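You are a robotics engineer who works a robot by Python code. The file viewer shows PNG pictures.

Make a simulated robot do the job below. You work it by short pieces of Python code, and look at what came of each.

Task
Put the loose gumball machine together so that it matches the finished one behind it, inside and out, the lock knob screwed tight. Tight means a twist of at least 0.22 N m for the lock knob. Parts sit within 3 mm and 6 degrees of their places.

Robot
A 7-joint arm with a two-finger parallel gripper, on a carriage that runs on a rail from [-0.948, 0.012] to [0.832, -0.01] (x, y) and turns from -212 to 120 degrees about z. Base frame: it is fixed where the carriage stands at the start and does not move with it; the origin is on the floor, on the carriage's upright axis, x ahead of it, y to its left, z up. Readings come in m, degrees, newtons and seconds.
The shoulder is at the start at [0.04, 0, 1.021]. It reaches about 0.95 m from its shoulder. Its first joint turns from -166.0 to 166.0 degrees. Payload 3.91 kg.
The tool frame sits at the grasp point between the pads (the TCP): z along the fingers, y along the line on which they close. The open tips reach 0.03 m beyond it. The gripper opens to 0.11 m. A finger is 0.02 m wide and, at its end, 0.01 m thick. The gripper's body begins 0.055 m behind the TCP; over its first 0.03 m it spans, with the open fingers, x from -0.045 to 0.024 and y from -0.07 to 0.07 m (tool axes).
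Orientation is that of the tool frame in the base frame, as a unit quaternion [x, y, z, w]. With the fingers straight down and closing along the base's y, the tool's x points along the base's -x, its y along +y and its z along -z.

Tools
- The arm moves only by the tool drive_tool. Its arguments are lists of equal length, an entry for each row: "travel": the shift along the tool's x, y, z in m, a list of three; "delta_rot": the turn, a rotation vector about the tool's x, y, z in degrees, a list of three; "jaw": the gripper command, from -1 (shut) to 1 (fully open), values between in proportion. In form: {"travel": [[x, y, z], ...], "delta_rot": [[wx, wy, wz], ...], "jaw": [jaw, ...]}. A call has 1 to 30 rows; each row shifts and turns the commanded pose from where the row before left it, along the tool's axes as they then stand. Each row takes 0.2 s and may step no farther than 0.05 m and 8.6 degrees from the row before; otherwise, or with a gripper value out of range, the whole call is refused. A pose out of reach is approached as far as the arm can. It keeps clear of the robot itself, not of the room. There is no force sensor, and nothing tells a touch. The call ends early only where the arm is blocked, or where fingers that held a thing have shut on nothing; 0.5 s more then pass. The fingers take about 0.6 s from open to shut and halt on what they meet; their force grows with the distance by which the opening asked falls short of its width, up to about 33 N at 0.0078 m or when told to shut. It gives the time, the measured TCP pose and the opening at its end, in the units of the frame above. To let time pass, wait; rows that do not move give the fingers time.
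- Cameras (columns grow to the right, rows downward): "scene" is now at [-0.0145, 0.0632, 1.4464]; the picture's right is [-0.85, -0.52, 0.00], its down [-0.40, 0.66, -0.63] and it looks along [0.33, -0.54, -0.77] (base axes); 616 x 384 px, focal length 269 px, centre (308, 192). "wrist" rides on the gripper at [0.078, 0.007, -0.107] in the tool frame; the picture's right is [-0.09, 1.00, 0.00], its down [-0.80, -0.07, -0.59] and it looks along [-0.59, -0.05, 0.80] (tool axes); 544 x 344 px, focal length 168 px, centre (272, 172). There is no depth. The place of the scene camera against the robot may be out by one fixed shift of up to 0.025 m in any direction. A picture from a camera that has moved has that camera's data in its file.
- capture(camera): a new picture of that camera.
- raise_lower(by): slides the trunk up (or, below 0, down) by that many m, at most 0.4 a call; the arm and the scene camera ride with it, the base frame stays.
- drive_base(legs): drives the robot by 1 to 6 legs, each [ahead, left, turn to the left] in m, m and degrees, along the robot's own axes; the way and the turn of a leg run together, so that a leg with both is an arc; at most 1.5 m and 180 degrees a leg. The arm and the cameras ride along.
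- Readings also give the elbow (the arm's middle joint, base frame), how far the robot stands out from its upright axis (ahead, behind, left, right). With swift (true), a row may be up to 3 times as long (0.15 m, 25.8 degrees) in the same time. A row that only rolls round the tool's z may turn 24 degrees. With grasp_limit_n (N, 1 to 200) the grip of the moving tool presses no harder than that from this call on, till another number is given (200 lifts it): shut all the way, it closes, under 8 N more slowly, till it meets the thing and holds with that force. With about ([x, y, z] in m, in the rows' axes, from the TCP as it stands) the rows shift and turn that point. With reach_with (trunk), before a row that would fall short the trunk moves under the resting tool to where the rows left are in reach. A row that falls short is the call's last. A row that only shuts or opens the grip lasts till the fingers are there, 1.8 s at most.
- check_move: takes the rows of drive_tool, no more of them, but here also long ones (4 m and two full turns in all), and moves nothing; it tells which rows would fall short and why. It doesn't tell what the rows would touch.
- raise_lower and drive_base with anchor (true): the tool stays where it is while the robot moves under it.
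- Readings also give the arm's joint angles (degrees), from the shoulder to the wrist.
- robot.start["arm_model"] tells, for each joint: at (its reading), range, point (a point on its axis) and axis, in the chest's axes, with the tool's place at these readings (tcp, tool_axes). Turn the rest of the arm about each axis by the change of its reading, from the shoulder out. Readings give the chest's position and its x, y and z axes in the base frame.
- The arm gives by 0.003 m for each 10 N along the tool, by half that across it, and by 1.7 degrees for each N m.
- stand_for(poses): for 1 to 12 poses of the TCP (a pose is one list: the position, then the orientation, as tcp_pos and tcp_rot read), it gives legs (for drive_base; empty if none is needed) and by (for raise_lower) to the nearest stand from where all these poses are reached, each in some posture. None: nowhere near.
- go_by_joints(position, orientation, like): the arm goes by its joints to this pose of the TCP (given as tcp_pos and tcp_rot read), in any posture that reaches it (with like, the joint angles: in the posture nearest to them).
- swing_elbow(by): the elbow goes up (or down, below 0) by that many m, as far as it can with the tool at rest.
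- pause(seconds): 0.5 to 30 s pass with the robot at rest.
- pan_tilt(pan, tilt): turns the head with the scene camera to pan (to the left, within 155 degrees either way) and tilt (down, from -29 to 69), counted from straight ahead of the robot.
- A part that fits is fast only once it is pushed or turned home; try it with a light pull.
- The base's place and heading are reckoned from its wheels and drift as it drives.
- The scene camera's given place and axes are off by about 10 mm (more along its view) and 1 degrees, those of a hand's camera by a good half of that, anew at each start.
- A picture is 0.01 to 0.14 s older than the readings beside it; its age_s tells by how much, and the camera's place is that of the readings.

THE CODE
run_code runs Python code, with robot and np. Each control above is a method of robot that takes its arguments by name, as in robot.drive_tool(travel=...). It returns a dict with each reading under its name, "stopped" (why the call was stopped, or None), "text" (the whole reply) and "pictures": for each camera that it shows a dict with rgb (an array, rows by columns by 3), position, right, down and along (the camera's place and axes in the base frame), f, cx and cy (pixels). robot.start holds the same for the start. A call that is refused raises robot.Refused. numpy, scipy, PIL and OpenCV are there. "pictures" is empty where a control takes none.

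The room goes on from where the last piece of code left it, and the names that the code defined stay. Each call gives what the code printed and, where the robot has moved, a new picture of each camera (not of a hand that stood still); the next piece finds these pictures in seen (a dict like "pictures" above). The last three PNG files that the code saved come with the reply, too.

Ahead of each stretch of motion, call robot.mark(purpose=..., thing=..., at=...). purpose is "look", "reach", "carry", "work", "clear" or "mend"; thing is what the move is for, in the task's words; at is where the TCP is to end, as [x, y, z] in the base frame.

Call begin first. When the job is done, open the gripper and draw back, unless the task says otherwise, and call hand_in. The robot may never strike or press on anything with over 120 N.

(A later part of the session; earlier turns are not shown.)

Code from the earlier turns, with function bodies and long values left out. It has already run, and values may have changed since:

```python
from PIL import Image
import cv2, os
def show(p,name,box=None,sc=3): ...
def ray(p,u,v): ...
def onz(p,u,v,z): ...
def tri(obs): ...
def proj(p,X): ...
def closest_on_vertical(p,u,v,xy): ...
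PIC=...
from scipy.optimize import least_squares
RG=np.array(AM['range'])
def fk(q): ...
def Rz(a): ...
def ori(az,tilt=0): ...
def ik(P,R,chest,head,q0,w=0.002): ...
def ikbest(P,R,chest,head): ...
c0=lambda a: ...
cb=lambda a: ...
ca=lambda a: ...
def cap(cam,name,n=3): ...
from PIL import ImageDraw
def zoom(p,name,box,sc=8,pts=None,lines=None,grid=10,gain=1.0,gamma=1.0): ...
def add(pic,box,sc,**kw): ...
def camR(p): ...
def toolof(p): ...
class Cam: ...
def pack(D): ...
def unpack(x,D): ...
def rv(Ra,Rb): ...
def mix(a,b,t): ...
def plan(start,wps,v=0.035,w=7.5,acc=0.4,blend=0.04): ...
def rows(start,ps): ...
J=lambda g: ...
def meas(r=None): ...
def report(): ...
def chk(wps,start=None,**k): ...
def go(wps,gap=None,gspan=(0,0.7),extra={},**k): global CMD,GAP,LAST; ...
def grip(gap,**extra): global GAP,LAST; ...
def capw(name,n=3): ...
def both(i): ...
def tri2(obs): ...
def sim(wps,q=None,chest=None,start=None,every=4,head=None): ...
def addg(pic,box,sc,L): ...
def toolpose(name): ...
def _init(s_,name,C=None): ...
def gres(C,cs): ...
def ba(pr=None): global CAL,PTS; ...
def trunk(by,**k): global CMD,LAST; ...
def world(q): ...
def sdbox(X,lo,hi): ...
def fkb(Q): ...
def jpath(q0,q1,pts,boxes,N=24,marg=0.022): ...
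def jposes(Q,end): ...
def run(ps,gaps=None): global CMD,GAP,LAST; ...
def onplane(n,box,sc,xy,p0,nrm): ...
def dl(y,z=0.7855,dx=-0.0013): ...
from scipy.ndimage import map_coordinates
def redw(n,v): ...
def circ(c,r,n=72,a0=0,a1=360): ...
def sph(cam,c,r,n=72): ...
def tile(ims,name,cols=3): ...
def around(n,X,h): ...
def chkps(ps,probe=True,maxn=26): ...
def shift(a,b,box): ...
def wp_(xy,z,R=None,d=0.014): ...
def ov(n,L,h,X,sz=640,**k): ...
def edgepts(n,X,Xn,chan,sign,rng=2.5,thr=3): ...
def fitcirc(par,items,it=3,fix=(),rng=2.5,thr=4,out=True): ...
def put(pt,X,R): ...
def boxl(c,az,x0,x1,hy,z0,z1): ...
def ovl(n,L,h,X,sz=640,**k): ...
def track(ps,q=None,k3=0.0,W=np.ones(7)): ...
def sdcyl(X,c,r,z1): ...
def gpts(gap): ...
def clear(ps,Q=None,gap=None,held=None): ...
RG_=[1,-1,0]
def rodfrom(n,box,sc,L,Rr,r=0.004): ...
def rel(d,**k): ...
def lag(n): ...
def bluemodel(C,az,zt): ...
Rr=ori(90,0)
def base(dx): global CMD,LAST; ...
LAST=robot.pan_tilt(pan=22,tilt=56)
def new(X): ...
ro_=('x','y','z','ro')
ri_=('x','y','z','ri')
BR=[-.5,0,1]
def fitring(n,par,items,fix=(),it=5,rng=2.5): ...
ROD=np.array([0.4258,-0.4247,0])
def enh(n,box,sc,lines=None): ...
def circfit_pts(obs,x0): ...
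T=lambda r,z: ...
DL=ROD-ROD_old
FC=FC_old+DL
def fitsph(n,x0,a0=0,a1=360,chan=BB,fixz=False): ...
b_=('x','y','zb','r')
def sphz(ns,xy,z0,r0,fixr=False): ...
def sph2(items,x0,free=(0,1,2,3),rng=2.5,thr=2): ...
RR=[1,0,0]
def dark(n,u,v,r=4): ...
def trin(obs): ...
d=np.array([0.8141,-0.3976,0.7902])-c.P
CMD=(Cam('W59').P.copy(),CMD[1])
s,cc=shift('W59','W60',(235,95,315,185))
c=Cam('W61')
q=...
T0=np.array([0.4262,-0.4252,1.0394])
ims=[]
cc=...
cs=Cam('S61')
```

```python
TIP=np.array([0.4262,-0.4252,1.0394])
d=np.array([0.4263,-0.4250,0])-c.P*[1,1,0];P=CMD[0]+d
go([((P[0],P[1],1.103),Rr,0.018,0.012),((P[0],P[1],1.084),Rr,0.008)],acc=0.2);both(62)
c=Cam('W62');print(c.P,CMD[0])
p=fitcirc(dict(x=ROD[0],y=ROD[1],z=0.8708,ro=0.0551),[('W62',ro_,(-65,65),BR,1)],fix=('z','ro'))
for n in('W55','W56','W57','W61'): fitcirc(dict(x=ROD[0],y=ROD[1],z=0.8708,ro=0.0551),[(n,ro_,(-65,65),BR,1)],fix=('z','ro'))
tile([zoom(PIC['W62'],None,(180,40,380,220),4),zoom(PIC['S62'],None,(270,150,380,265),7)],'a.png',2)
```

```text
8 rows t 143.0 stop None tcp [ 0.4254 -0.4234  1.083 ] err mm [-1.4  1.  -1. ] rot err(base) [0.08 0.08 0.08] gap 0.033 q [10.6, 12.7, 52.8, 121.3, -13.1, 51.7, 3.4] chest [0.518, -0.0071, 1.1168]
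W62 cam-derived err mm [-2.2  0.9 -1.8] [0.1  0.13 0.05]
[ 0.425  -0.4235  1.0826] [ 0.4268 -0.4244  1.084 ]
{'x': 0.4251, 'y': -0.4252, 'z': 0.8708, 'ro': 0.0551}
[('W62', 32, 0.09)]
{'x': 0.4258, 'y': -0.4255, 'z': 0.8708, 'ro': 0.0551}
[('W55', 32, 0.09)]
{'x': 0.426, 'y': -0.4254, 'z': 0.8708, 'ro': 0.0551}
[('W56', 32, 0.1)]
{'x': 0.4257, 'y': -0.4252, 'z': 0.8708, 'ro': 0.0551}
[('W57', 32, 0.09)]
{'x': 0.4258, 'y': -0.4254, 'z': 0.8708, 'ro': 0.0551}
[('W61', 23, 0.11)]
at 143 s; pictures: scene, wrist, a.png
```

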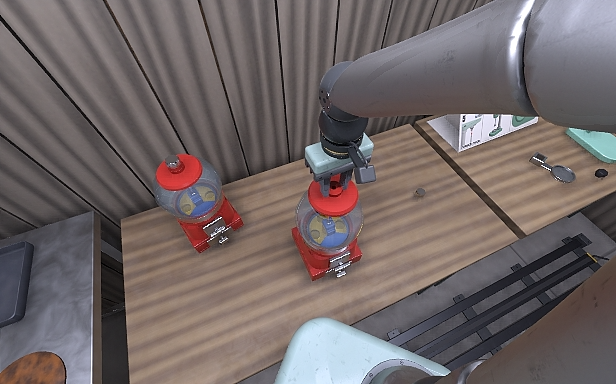

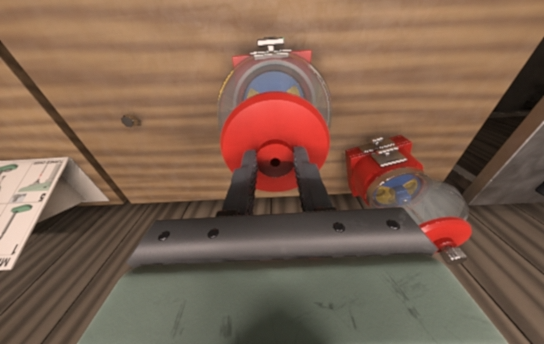

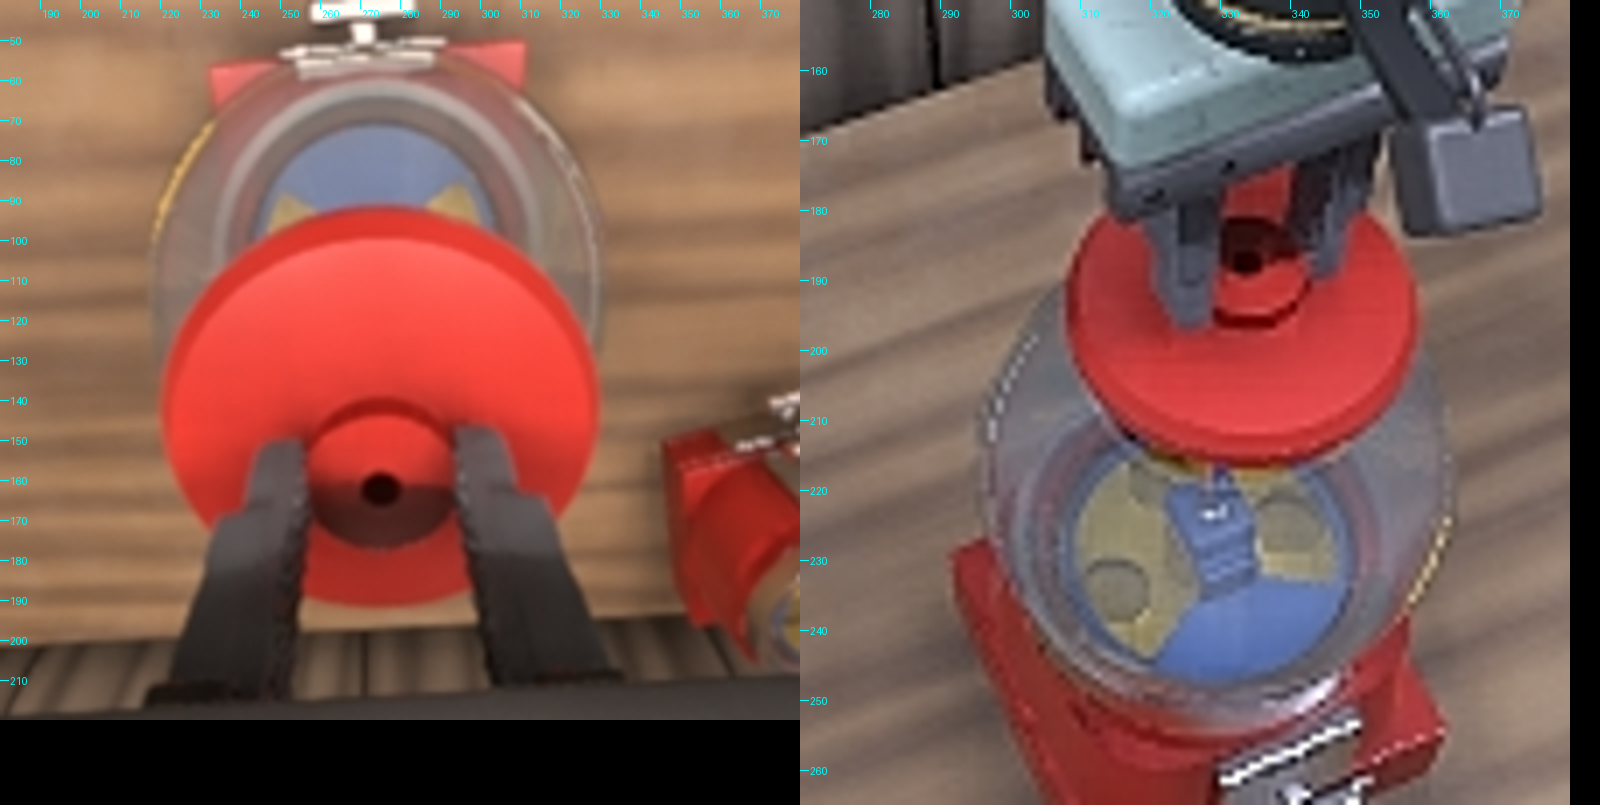

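```python
cs=Cam('S62');print('scene: hole',cs.onz(334,187.3,c.P[2]-0.022))
for n,w in(('S61','W61'),('S62','W62')):
    P=Cam(w).P;fitcirc(dict(x=P[0],y=P[1],zb=P[2]-0.049,r=0.0535),[(n,b_,(-85,85),RG_,1)],fix=('zb',));print(P)
P=CMD[0]+np.array([0.0006,-0.0011,0])
go([((P[0],P[1],1.082),Rr,0.002,0.001),((P[0],P[1],1.066),Rr,0.003)],acc=0.2);both(63)
print(lag('W63')*1e3,shift('W62','W63',(235,95,315,185)))
tile([zoom(PIC['W63'],None,(180,40,380,220),4),zoom(PIC['S63'],None,(270,150,380,265),7)],'a.png',2)
```

```text
scene: hole [ 0.4259 -0.424   1.0606]
{'x': 0.4919, 'y': -0.426, 'zb': 1.0538, 'r': 0.0539}
[('S61', 42, 0.1)]
[ 0.4915 -0.4258  1.1028]
{'x': 0.4265, 'y': -0.4233, 'zb': 1.0336, 'r': 0.0536}
[('S62', 42, 0.09)]
[ 0.425  -0.4235  1.0826]
7 rows t 144.7 stop None tcp [ 0.4272 -0.4244  1.066 ] err mm [-0.2  1.1  0. ] rot err(base) [0.08 0.08 0.08] gap 0.033 q [8.6, 15.0, 51.5, 122.2, -15.7, 49.5, 6.0] chest [0.5181, -0.0071, 1.1168]
W63 cam-derived err mm [-1.4 -0.1 -0.1] [0.   0.15 0.02]
[-0.8074  0.494  -0.0408] (array([-0.01,  0.17], dtype=float32), 0.985)
at 145 s; pictures: scene, wrist, a.png
```

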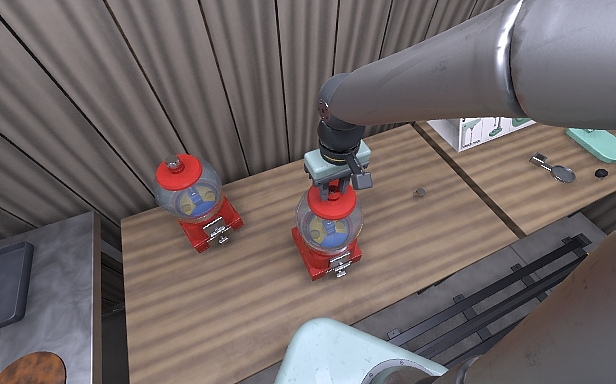

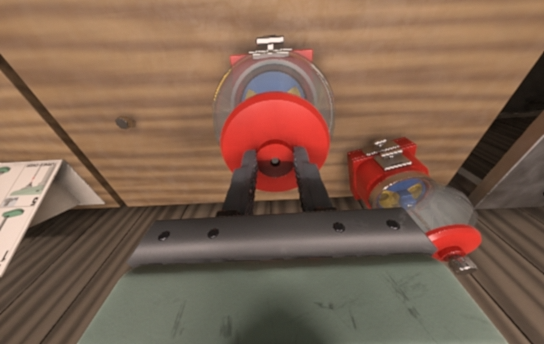

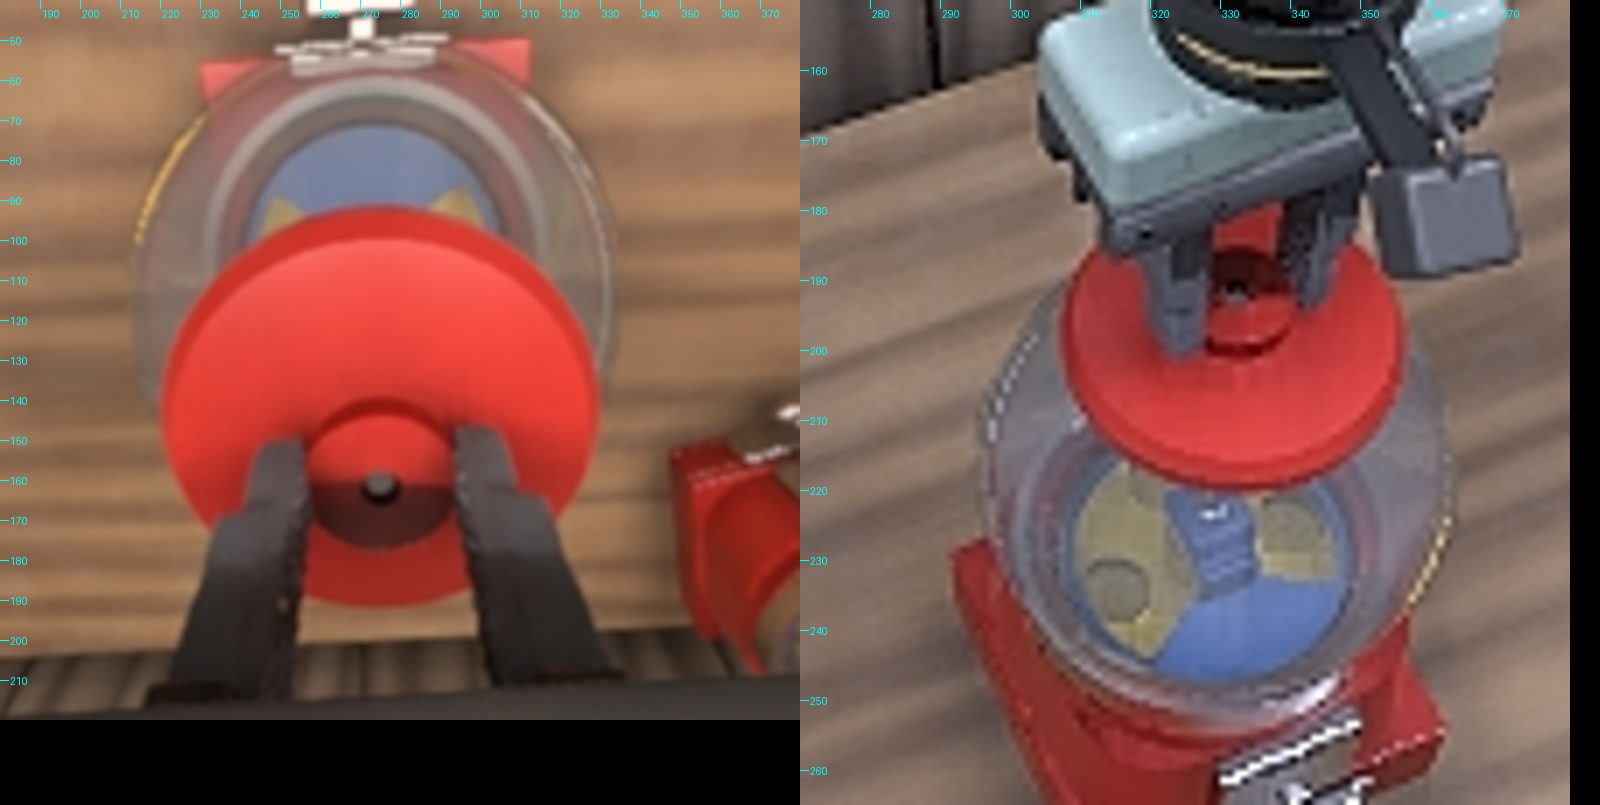

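```python
P=CMD[0].copy()
go([((P[0],P[1],1.055),Rr,0.005,0.001),((P[0],P[1],1.041),Rr,0.003)],acc=0.2);both(64)
print(lag('W64')*1e3,shift('W62','W64',(235,95,315,150)))
c=Cam('W64');print(c.P)
fitcirc(dict(x=0.4266,y=-0.4252,zb=c.P[2]-0.049,r=0.0535),[('S64',b_,(-85,85),RG_,1)],fix=('y',))
fitcirc(dict(x=FC[0],y=FC[1],zb=0.995,r=0.0535),[('S64',b_,(-85,85),RG_,1)]+[(n,b_,(-10,75),RG_,1) for n in('W55','W56','W63','W64')],fix=('r',))
tile([zoom(PIC['W64'],None,(180,40,380,220),4),zoom(PIC['S64'],None,(270,150,380,265),7)],'a.png',2)
```

```text
8 rows t 146.5 stop None tcp [ 0.4281 -0.4245  1.0453] err mm [0.7 1.  4.3] rot err(base) [-0.08  0.08  0.08] gap 0.033 q [6.4, 17.6, 49.7, 123.5, -18.6, 46.5, 8.7] chest [0.5181, -0.0066, 1.117]
W64 cam-derived err mm [-0.3  1.2  3.9] [-0.07  0.13  0.07]
[0.1975 1.0778 4.1038] (array([-0.  ,  0.03], dtype=float32), 0.979)
[ 0.4276 -0.4244  1.0451]
{'x': 0.4277, 'y': -0.4252, 'zb': 0.995, 'r': 0.0538}
[('S64', 42, 0.05)]
{'x': 0.7247, 'y': -0.6586, 'zb': 0.9944, 'r': 0.0535}
[('S64', 42, 0.1), ('W55', 6, 0.4), ('W56', 9, 0.2), ('W63', 6, 0.15), ('W64', 6, 0.3)]
at 147 s; pictures: scene, wrist, a.png
```

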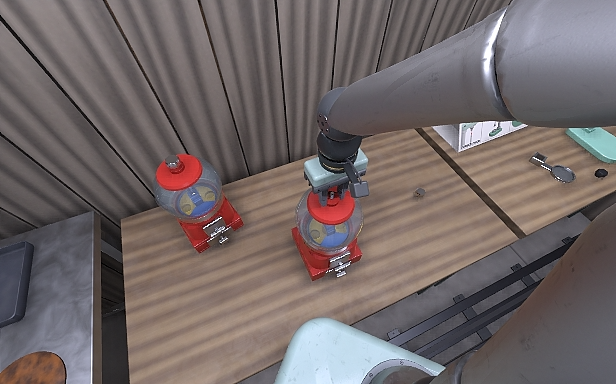

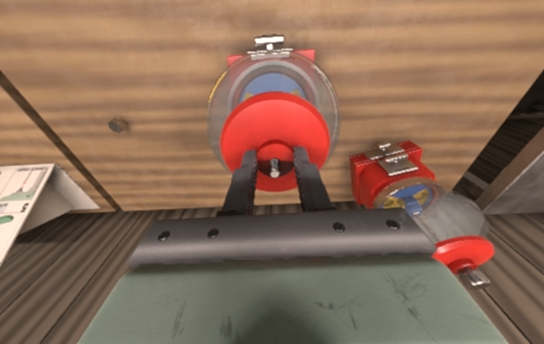

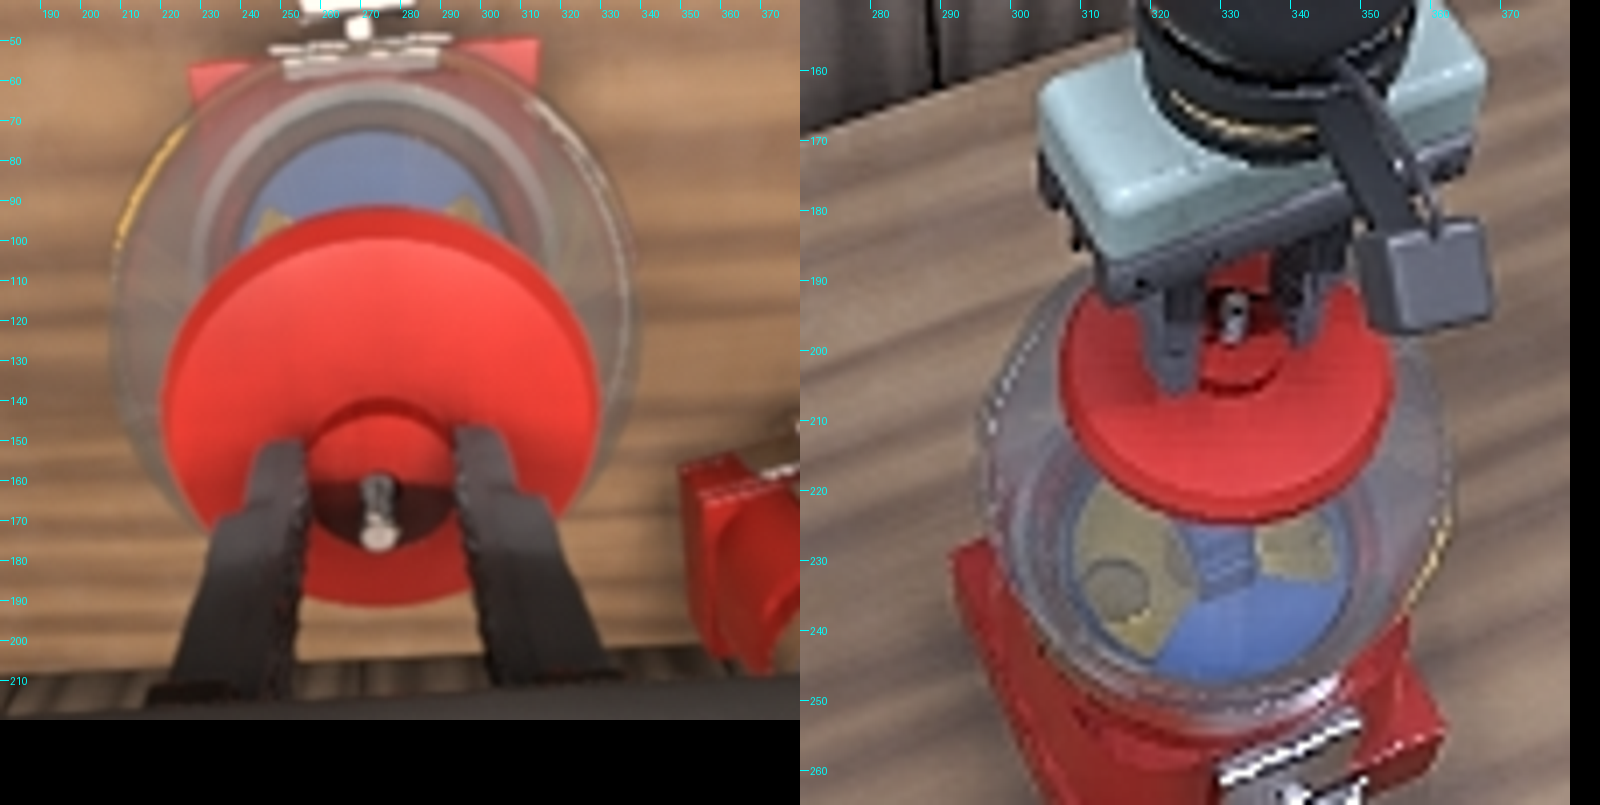

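```python
KN=np.array([0.0437,-0.4634,0.764])
ims=[]
for n in ['S64','W41','W43','W44','W51','W54','W56','W47']:
    cc=Cam(n);u=cc.proj(KN[None]-[0,0,.008])[0].astype(int);print(n,u)
    if 0<u[0]<600 and 0<u[1]<380: ims.append(zoom(PIC[n],None,(u[0]-20,u[1]-20,u[0]+20,u[1]+20),10,gain=1.3,pts=cc.proj(KN[None])))
tile(ims,'a.png',4)
print(LAST["joints allow a turn about the tool's z of"],RG)
P1=CMD[0]+[0,0,0.004]
for az in (225,245):
    Rk=ori(az,0)
    wps=[((P1[0],P1[1],1.10),Rr,0.025,0.025),((0.26,-0.44,1.09),ori(90+(az-90)*.4,0),0.04,0.07),((KN[0],KN[1],0.90),ori(az-8,0),0.04,0.05),((KN[0],KN[1],0.812),Rk,0.03)]
    ps=plan((P1,Rr),wps,w=11);Q=track(ps);print(len(ps),Q[::4].round(0),Q[-1].round(0));clear(ps[4:],Q[4:],0.056)
    ps2=plan((np.array([KN[0],KN[1],0.78]),Rk),[((KN[0],KN[1],0.9),Rk),((0.26,-0.44,1.10),Rk),((0.426,-0.425,1.10),Rk),((0.426,-0.425,1.06),Rk)]);Q2=track(ps2,Q[-1]);print(Q2[::4].round(0),Q2[-1].round(0))
```

```text
S64 [420 192]
W41 [252 176]
W43 [253 176]
W44 [242 249]
W51 [ 62 -43]
W54 [ 25 -56]
W56 [109 128]
W47 [ 30 153]
[180.0, -220.0] [[-164.  164.]
 [ -84.  118.]
 [-147.  147.]
 [   2.  147.]
 [-164.  164.]
 [-115.  115.]
 [-172.  172.]]
19 [[   7.   17.   50.  123.  -18.   47.    8.]
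 [  20.   17.   54.  115.  -17.   56.  -28.]
 [  29.   34.   55.  105.  -33.   59.  -73.]
 [  30.   55.   54.   91.  -50.   60. -115.]
 [  28.   72.   51.   78.  -60.   59. -145.]] [  28.   74.   50.   77.  -61.   57. -147.]
hand {'rod': (0.039, 0), 'body': (0.18, 4), 'foot': (0.201, 5), 'fin': (0.316, 0), 'finfoot': (0.38, 0), 'globe': (0.134, 8), 'table': (0.04, 14), 'wall': (0.257, 14)}
arm {'rod': (0.173, 0), 'body': (0.275, 14), 'foot': (0.264, 14), 'fin': (0.364, 0), 'finfoot': (0.486, 0), 'globe': (0.18, 14), 'table': (0.176, 14), 'wall': (0.29, 14)}
[[  27.   77.   49.   76.  -62.   56. -146.]
 [  31.   65.   55.   82.  -57.   63. -146.]
 [  34.   51.   63.   98.  -50.   64. -137.]
 [  37.   38.   74.  107.  -40.   67. -130.]
 [  33.   29.   82.  118.  -33.   62. -117.]] [  26.   30.   77.  122.  -36.   56. -110.]
20 [[   7.   17.   50.  123.  -18.   47.    8.]
 [  20.   17.   55.  116.  -17.   55.  -28.]
 [  29.   31.   58.  107.  -31.   59.  -74.]
 [  31.   52.   57.   95.  -49.   61. -118.]
 [  30.   70.   55.   79.  -61.   62. -161.]] [  29.   76.   53.   77.  -64.   59. -165.]
hand {'rod': (0.035, 0), 'body': (0.183, 4), 'foot': (0.205, 7), 'fin': (0.312, 0), 'finfoot': (0.377, 0), 'globe': (0.133, 8), 'table': (0.04, 15), 'wall': (0.238, 15)}
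arm {'rod': (0.171, 0), 'body': (0.275, 15), 'foot': (0.264, 15), 'fin': (0.36, 0), 'finfoot': (0.483, 0), 'globe': (0.18, 15), 'table': (0.176, 15), 'wall': (0.29, 15)}
[[  28.   78.   52.   76.  -66.   58. -165.]
 [  32.   67.   58.   82.  -60.   65. -165.]
 [  36.   53.   66.   98.  -53.   66. -155.]
 [  39.   41.   78.  107.  -43.   69. -147.]
 [  34.   32.   85.  118.  -37.   64. -133.]] [  27.   33.   80.  122.  -39.   58. -127.]
at 147 s; pictures: a.png
```

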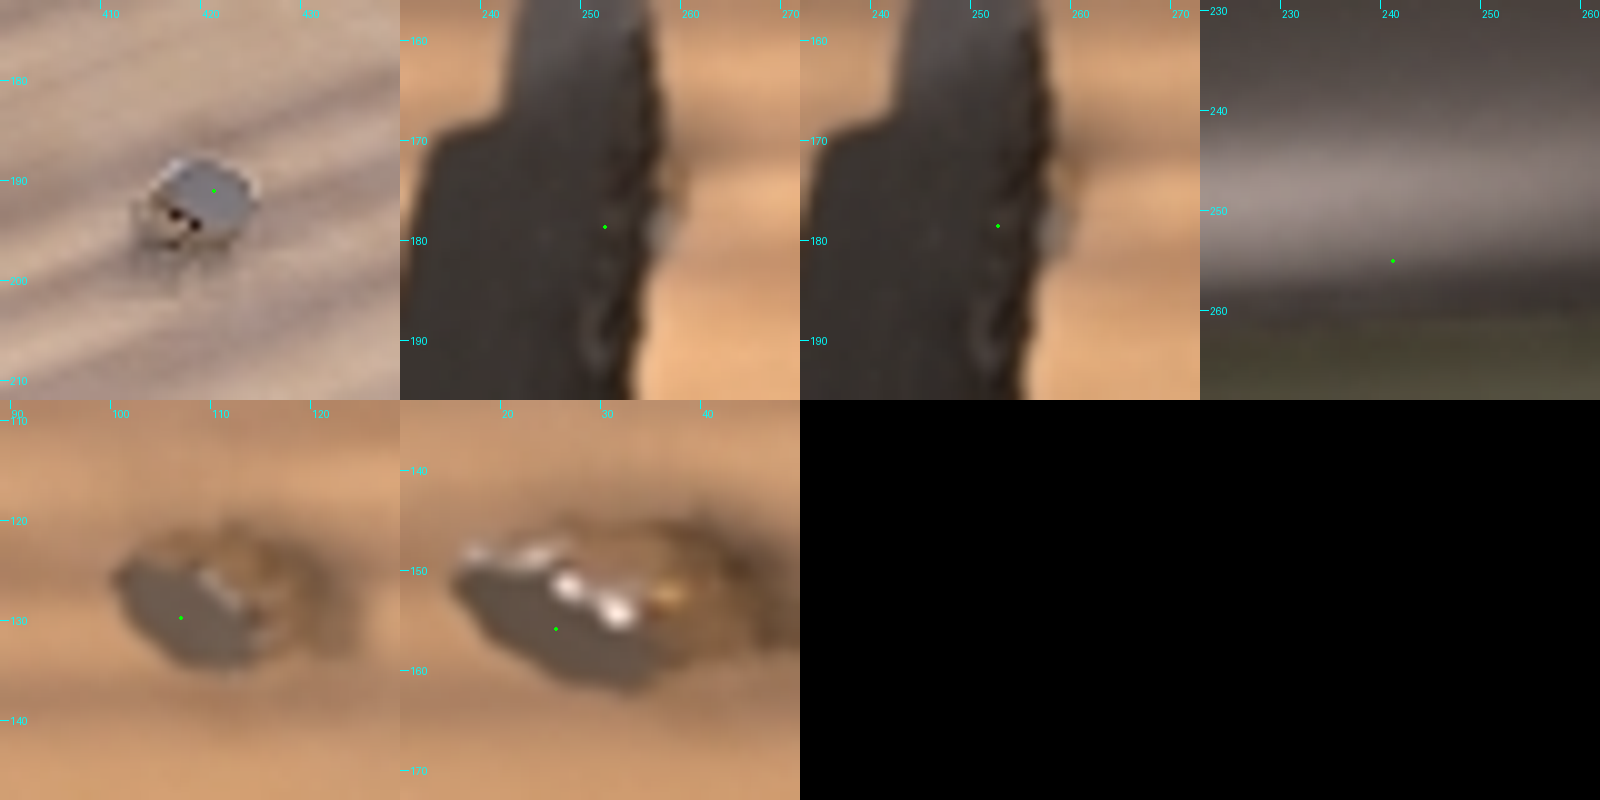

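```python
def ortho(n,C,h=0.025,N=360,gain=1.3,pts=None):
    cc=Cam(n);g=np.linspace(-h,h,N);X,Y=np.meshgrid(g,g[::-1]);u=cc.proj(np.c_[X.ravel()+C[0],Y.ravel()+C[1],np.full(N*N,C[2])])
    a=np.stack([map_coordinates(PIC[n]['rgb'][...,k].astype(float),[u[:,1]-.5,u[:,0]-.5],order=3,mode='nearest') for k in range(3)],1).reshape(N,N,3)
    im=Image.fromarray(np.clip(a*gain,0,255).astype(np.uint8));d=ImageDraw.Draw(im);d.text((3,3),n,fill=(0,255,255));d.ellipse([N/2-1.5,N/2-1.5,N/2+1.5,N/2+1.5],fill=(0,255,0))
    for q in (pts if pts is not None else []):
        x=(q[0]-C[0]+h)/(2*h)*N;y=(C[1]-q[1]+h)/(2*h)*N;d.ellipse([x-1,y-1,x+1,y+1],fill=(0,255,0))
    return im
L=[]
for n in PIC:
    try:
        k=int(''.join(ch for ch in n if ch.isdigit()) or 0);K=KN-(np.r_[DL[:2],0] if k<=40 else 0);cc=Cam(n);u=cc.proj(K[None])[0];v=K-cc.o
        if 10<u[0]<534 and 10<u[1]<(205 if n[0]=='W' else 370) and v@np.array(PIC[n]['along'])>0:
            pp=cc.proj(circ(K,0.015,16));L.append((cv2.contourArea(pp.astype(np.float32)),n,K))
    except Exception as e: pass
L.sort(key=lambda t:-t[0]);print([(round(a),n) for a,n,K in L[:40]])
sel=L[:40:2][:16]
tile([ortho(n,K) for a,n,K in sel],'a.png',4)
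```

```text
[(778, 'W22'), (515, 'W18'), (414, 'W21'), (197, 'W48'), (196, 'W49'), (192, 'W50'), (179, 'W47'), (127, 'W41'), (127, 'W56'), (126, 'W57'), (126, 'W43'), (117, 'W40'), (117, 'W55'), (116, 'W64'), (109, 'W26'), (108, 'W63'), (101, 'W62'), (94, 'W61'), (60, 'S0'), (50, 'S1'), (49, 'S58'), (49, 'S59'), (49, 'S47'), (49, 'S55'), (49, 'S63'), (49, 'S48'), (49, 'S62'), (49, 'S57'), (49, 'S50'), (49, 'S61'), (49, 'S43'), (49, 'S45'), (49, 'S46'), (49, 'S51'), (49, 'S53'), (49, 'S54'), (49, 'S56'), (49, 'S64'), (45, 'S41'), (38, 'S4')]
at 147 s; pictures: a.png
```

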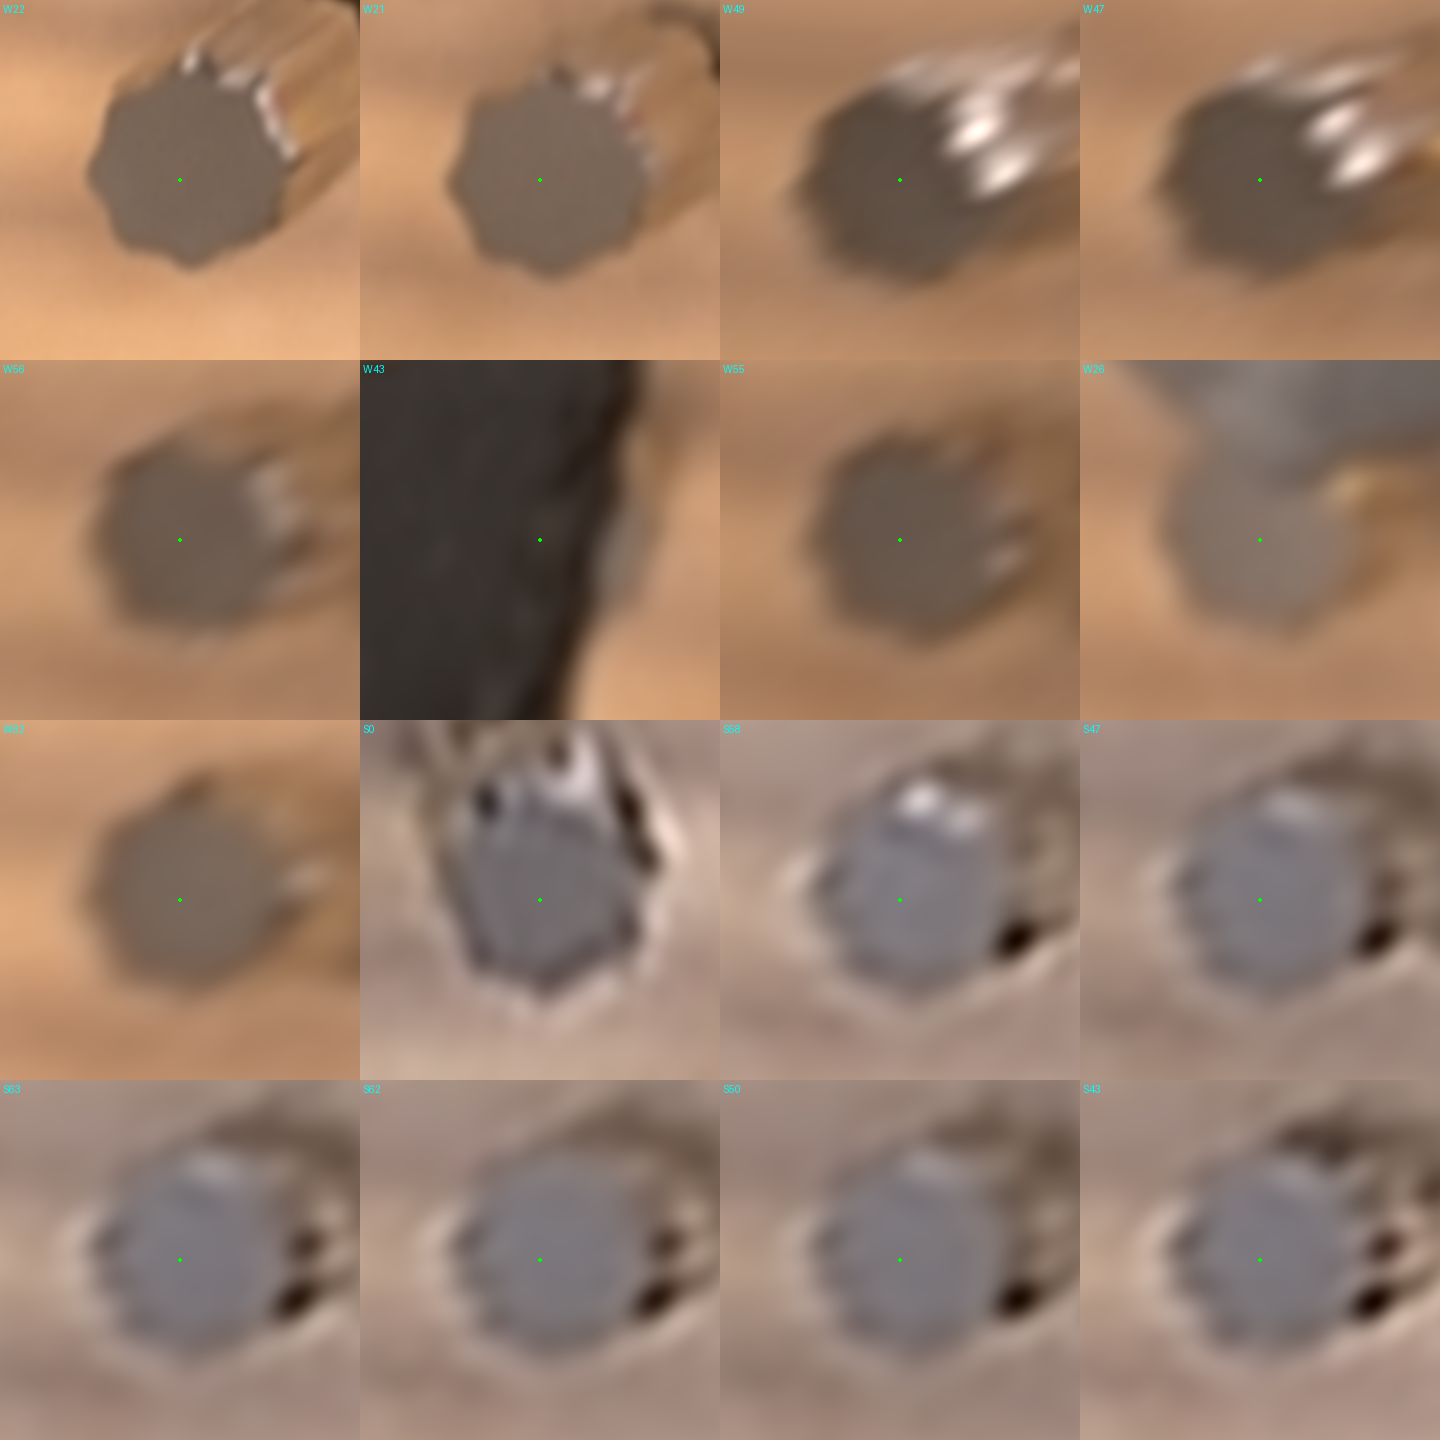

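```python
KN=np.array([0.045,-0.463,0.7645]);az=203.5;Rk=ori(az,0)
P1=CMD[0]+[0,0,0.004]
wps=[((P1[0],P1[1],1.10),Rr,0.025,0.025),((0.26,-0.44,1.085),ori(90+(az-90)*.4,0),0.04,0.07),((KN[0],KN[1],0.89),ori(az-6,0),0.04,0.05),((KN[0],KN[1],0.810),Rk,0.03)]
ps=plan((P1,Rr),wps,w=8);Q=track(ps);print(len(ps),Q[-1].round(0));clear(ps[3:],Q[3:],0.052)
if chkps(ps):
    robot.mark(purpose='clear',thing='lid',at=[P1[0],P1[1],1.10])
    run([(P1,Rr),(P1,Rr)],[0,0.052])
    both(65)
    robot.mark(purpose='reach',thing='lock knob',at=[KN[0],KN[1],0.777])
    go(wps,w=8);both(66)
    tile([zoom(PIC['W65'],None,(195,40,355,205),4.5),zoom(PIC['S66'],None,(145,140,375,290),3.4),zoom(PIC['W66'],None,(235,110,315,190),9),ortho('W66',KN,N=720)],'a.png',2)
```

```text
20 [  26.   73.   47.   77.  -58.   55. -126.]
hand {'rod': (0.027, 0), 'body': (0.173, 6), 'foot': (0.192, 7), 'fin': (0.283, 0), 'finfoot': (0.356, 0), 'globe': (0.134, 10), 'table': (0.038, 16), 'wall': (0.273, 16)}
arm {'rod': (0.164, 0), 'body': (0.273, 16), 'foot': (0.262, 16), 'fin': (0.339, 0), 'finfoot': (0.469, 0), 'globe': (0.178, 16), 'table': (0.174, 16), 'wall': (0.29, 16)}
20 would fall short: row 22 (row 22: joint 7 at its end (1 is at the shoulder); short by 0.001 m and 37.0 degrees; another posture of the arm reaches the last pose; with reach_with the robot looks for a place from which the rows are in reach)
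at 147 s; pictures: scene, wrist
```

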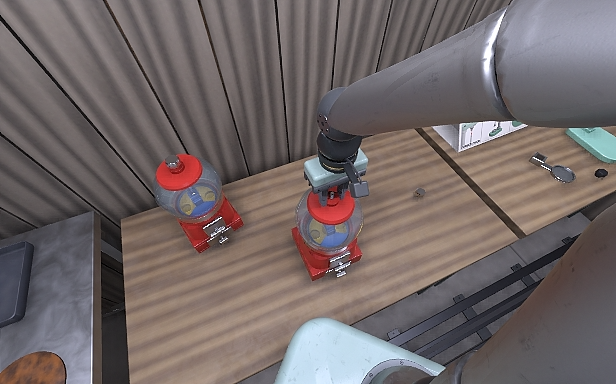

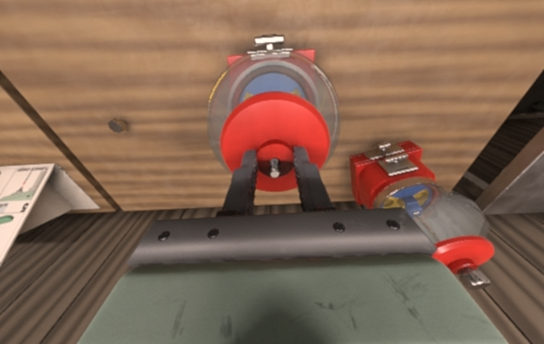

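```python
if chkps(ps,probe=False):
    robot.mark(purpose='clear',thing='lid',at=[P1[0],P1[1],1.10])
    run([(P1,Rr),(P1,Rr)],[0,0.052])
    both(65)
    robot.mark(purpose='reach',thing='lock knob',at=[KN[0],KN[1],0.777])
    go(wps,w=8);both(66)
    tile([zoom(PIC['W65'],None,(195,40,355,205),4.5),zoom(PIC['S66'],None,(145,140,375,290),3.4),zoom(PIC['W66'],None,(235,110,315,190),9),ortho('W66',KN,N=720)],'a.png',2)
```

```text
20 every row is in reach
t 147.2 stop None tcp [ 0.4268 -0.4239  1.0445] err mm [-0.6  1.6 -0.5] rot err(base) [0.08 0.08 0.08] gap 0.0518 q [6.6, 17.4, 49.7, 123.6, -18.5, 46.5, 8.4] chest [0.5181, -0.0071, 1.1167]
W65 cam-derived err mm [-1.1  0.9 -1.5] [0.02 0.11 0.09]
20 rows t 151.7 stop None tcp [ 0.046  -0.4603  0.8115] err mm [1.  2.7 1.5] rot err(base) [ 0.27 -0.18  0.04] gap 0.0518 q [26.7, 72.6, 46.8, 77.5, -57.8, 55.3, -126.3] chest [0.5181, -0.007, 1.1173]
W66 cam-derived err mm [1.3 1.6 1.4] [ 0.2  -0.24  0.01]
at 152 s; pictures: scene, wrist, a.png
```

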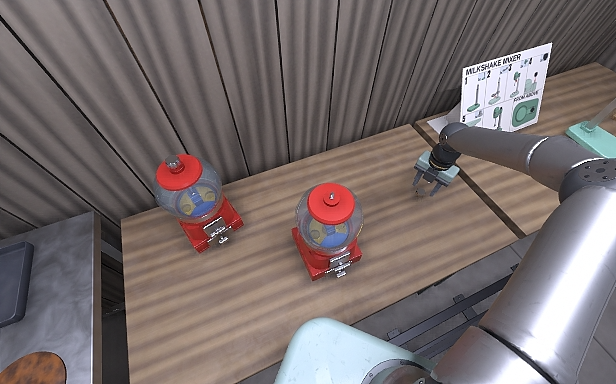

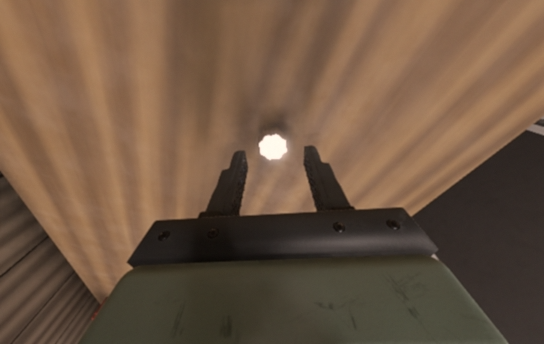

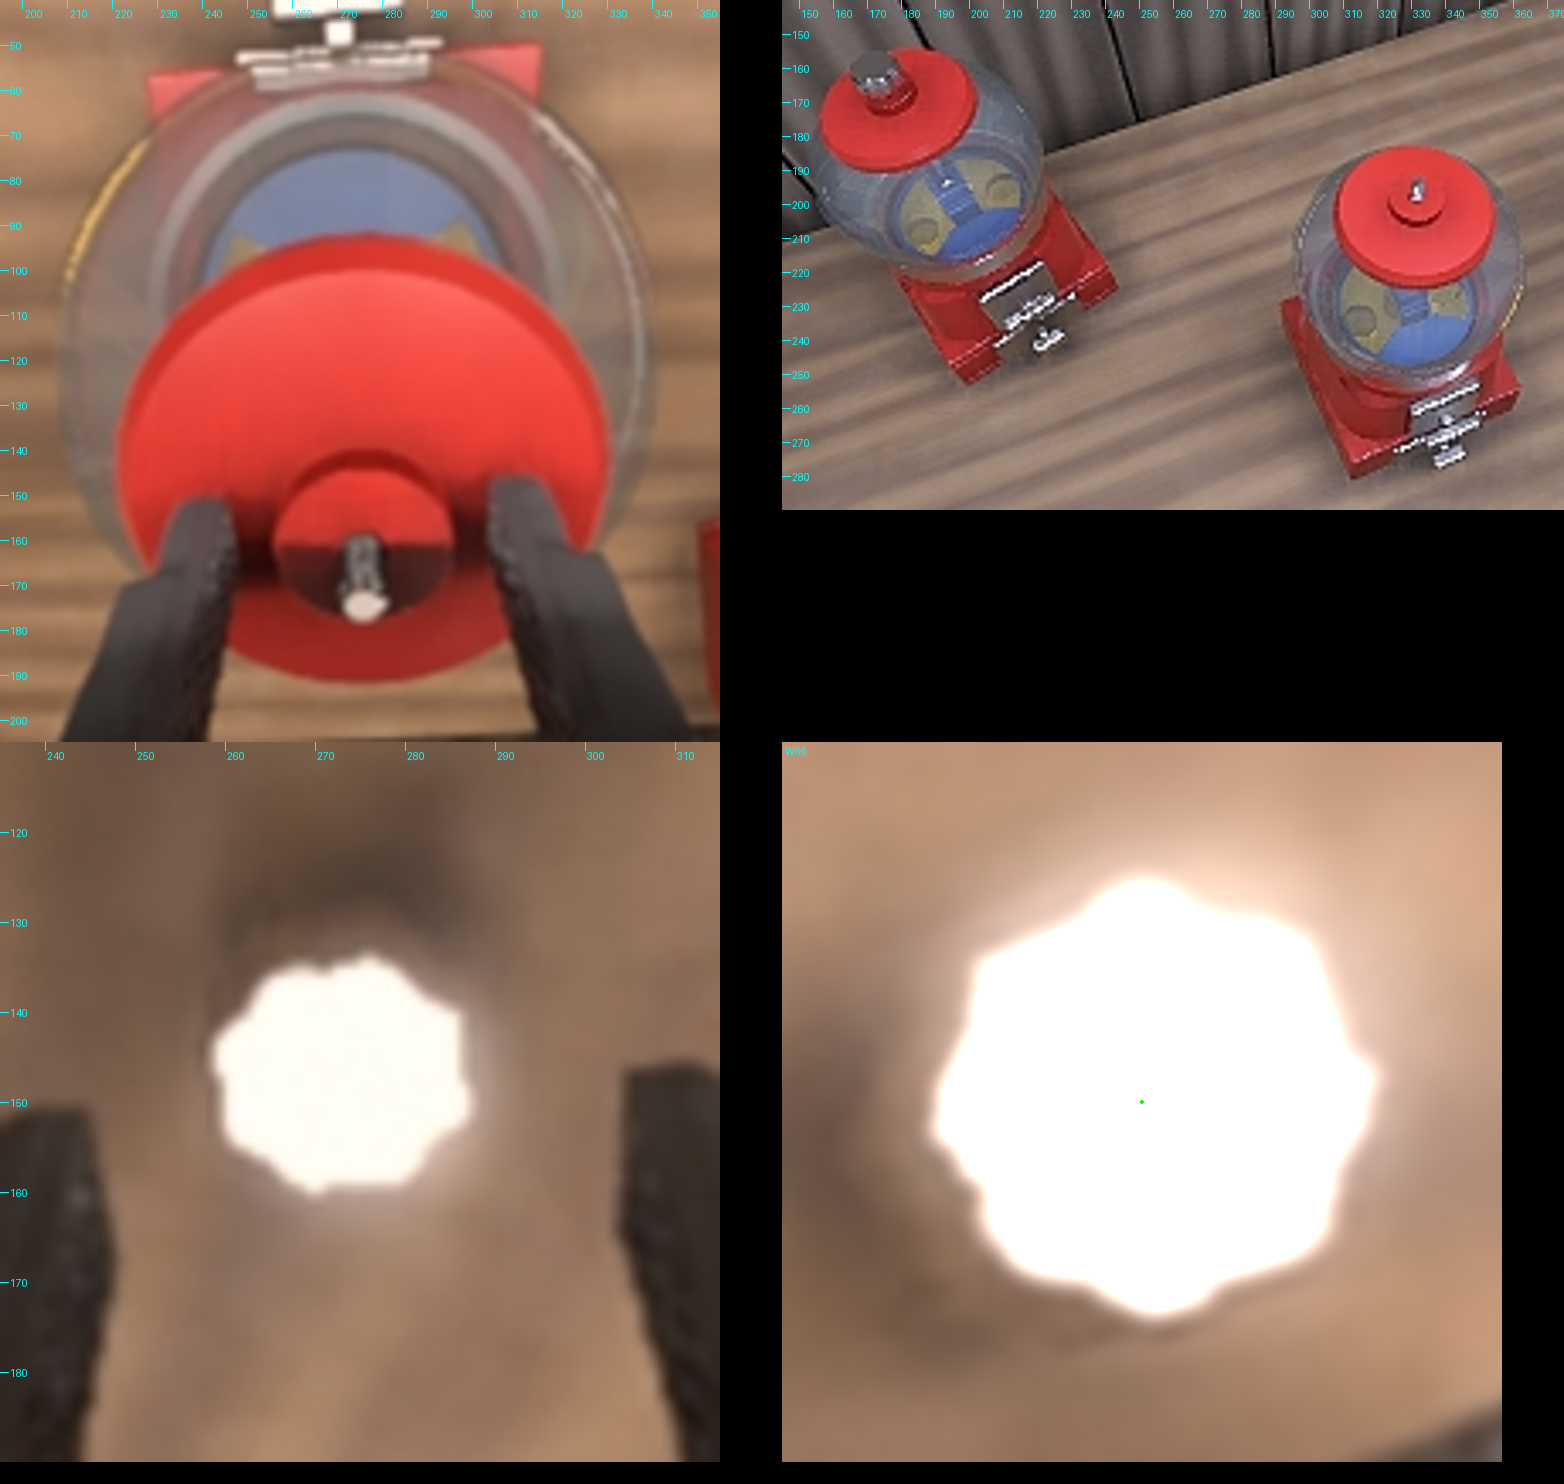

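```python
def knobtop(n,C,sign=-1,show_=True,chan=(1,1,1)):
    cc=Cam(n);a=PIC[n]['rgb']@np.array(chan,float);C=np.array(C,float)
    for it in range(3):
        A=np.radians(np.arange(0,360,3.));r=np.arange(0.011,0.018,0.0001);X=C+np.stack([np.outer(np.cos(A),r),np.outer(np.sin(A),r),np.zeros((len(A),len(r)))],2)
        u=cc.proj(X.reshape(-1,3));v=map_coordinates(a,[u[:,1]-.5,u[:,0]-.5],order=3).reshape(len(A),-1);g=np.gradient(v,axis=1);g=np.abs(g) if sign==0 else g*sign;re=r[g.argmax(1)]
        M=np.c_[np.ones_like(A),np.cos(A),np.sin(A),np.cos(8*A),np.sin(8*A)];k=least_squares(lambda k:(M@k-re)*1e3,[.014,0,0,0,0],loss='cauchy',f_scale=.3,x_scale=1e-3).x;C[:2]+=k[1:3]
    ph=np.degrees(np.arctan2(k[4],k[3]))/8;print(n,'centre',C.round(4),'r',k[0].round(4),'amp',np.hypot(*k[3:]).round(5),'phase',ph.round(1));return C,ph
c=Cam('W66');print(c.P)
K,ph=knobtop('W66',[0.0456,-0.4629,0.765])
az=202.5+ph
assert abs(az-203.5)<5
Rk=ori(az,0);d=np.array([K[0],K[1],0.7765])-c.P
P=CMD[0]+d
go([((P[0],P[1],P[2]+0.02),Rk,0.008,0.005),(P,Rk,0.008)],gap=0.040,acc=0.2)
capw('W67');c=Cam('W67');print(c.P)
K2,ph2=knobtop('W67',K,sign=0)
tile([zoom(PIC['W67'],None,(235,120,315,200),9),ortho('W67',K,N=720,gain=1)],'a.png',2)
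```

```text
[ 0.0461 -0.4609  0.8114]
W66 centre [ 0.0455 -0.463   0.765 ] r 0.0143 amp 0.0007 phase 3.0
6 rows t 153.3 stop None tcp [ 0.0445 -0.4627  0.7758] err mm [0.1 2.4 0.7] rot err(base) [-0.34 -0.08  0.13] gap 0.0407 q [25.5, 76.3, 45.2, 75.1, -59.4, 52.9, -128.4] chest [0.5181, -0.0071, 1.1173]
W67 cam-derived err mm [-0.8  3.2 -1. ] [-0.17 -0.22  0.19]
[ 0.0441 -0.4623  0.7749]
W67 centre [ 0.0449 -0.4625  0.765 ] r 0.0141 amp 0.00069 phase 3.6
at 153 s; pictures: scene, wrist, a.png
```

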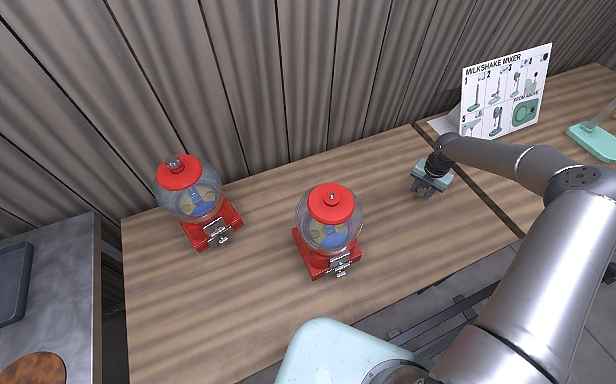

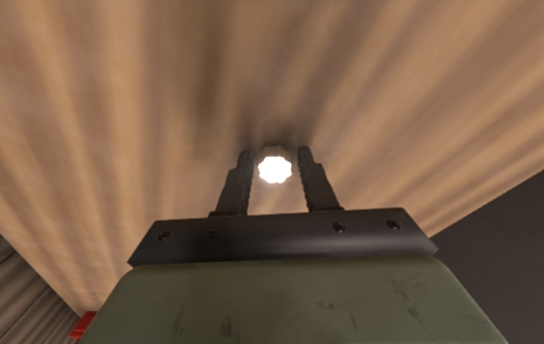

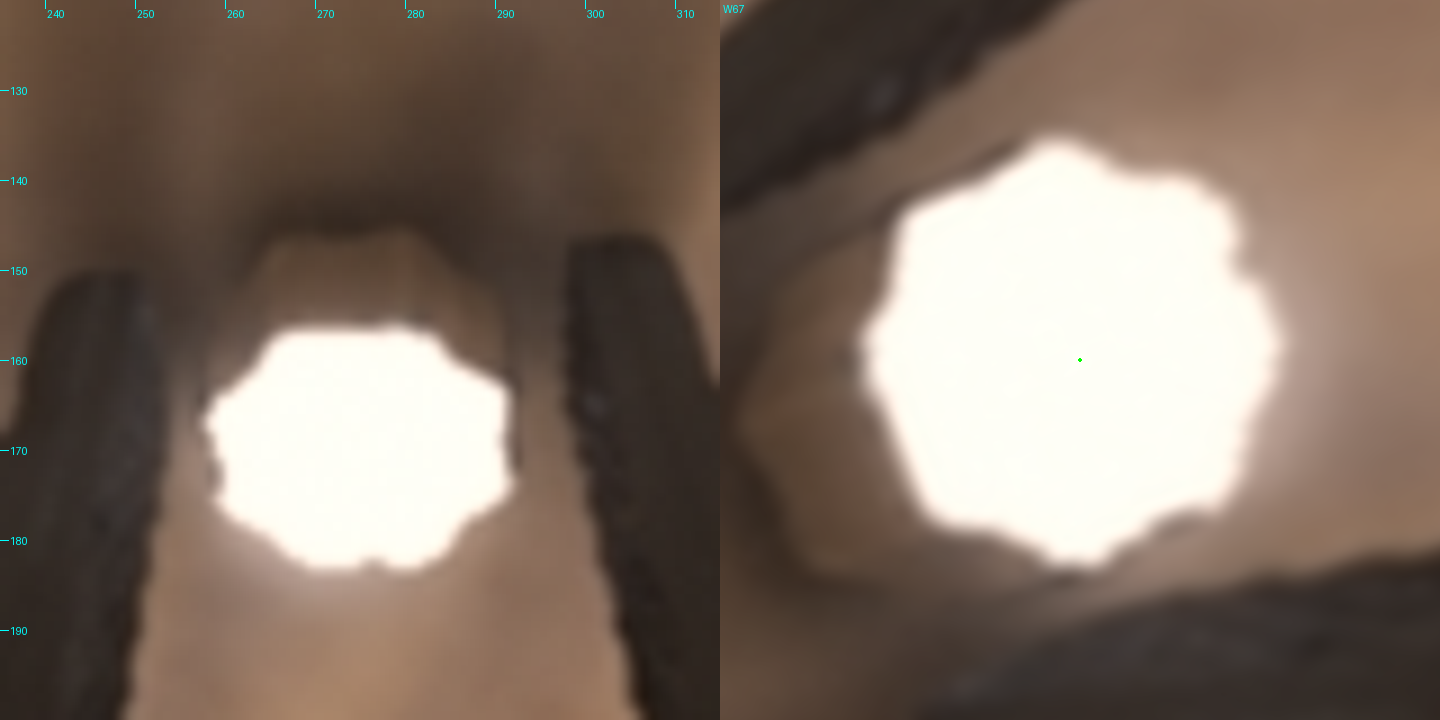

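```python
P=CMD[0]+[0.0009,0.0001,0.0005]
run([(P,Rk),(P,Rk)],[0.034,0.0])
capw('W68');c=Cam('W68');print(c.P)
K3,ph3=knobtop('W68',K,sign=0);print('in tool',c.T.T@(K3-c.P))
robot.mark(purpose='carry',thing='lock knob',at=[0.426,-0.425,1.07])
rel([0,0,0.012],v=0.006,acc=0.2);capw('W69');print(shift('W68','W69',(255,150,295,190)))
c=Cam('W69');K4,ph4=knobtop('W69',c.P-[0,0,0.011],sign=0);print('in tool',c.T.T@(K4-c.P))
tile([zoom(PIC['W68'],None,(235,120,315,200),9),zoom(PIC['W69'],None,(235,120,315,200),9)],'a.png',2)
```

```text
t 153.7 stop None tcp [ 0.0447 -0.463   0.7749] err mm [-0.6  2.  -0.7] rot err(base) [-0.22 -0.05  0.13] gap 0.0286 q [25.4, 76.3, 45.2, 75.2, -59.4, 52.8, -128.2] chest [0.5181, -0.0071, 1.1173]
W68 cam-derived err mm [ 0.5  1.1 -0.3] [-0.3  -0.14  0.17]
[ 0.0453 -0.4639  0.7752]
W68 centre [ 0.0462 -0.4636  0.765 ] r 0.0142 amp 0.00071 phase 3.9
in tool [-0.001  -0.0001  0.0102]
3 rows t 154.7 stop None tcp [ 0.0449 -0.4637  0.7878] err mm [-0.4  1.3  0.2] rot err(base) [-0.34 -0.08  0.13] gap 0.0286 q [25.8, 75.0, 45.6, 76.0, -58.8, 53.4, -128.3] chest [0.5181, -0.007, 1.1173]
W69 cam-derived err mm [ 0.7  0.3 -0.3] [-0.28 -0.11  0.15]
(array([-0.08,  0.04], dtype=float32), 0.998)
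W69 centre [ 0.0468 -0.464   0.7765] r 0.0143 amp 0.00069 phase 3.9
in tool [-0.0015 -0.0002  0.011 ]
at 155 s; pictures: scene, wrist, a.png
```

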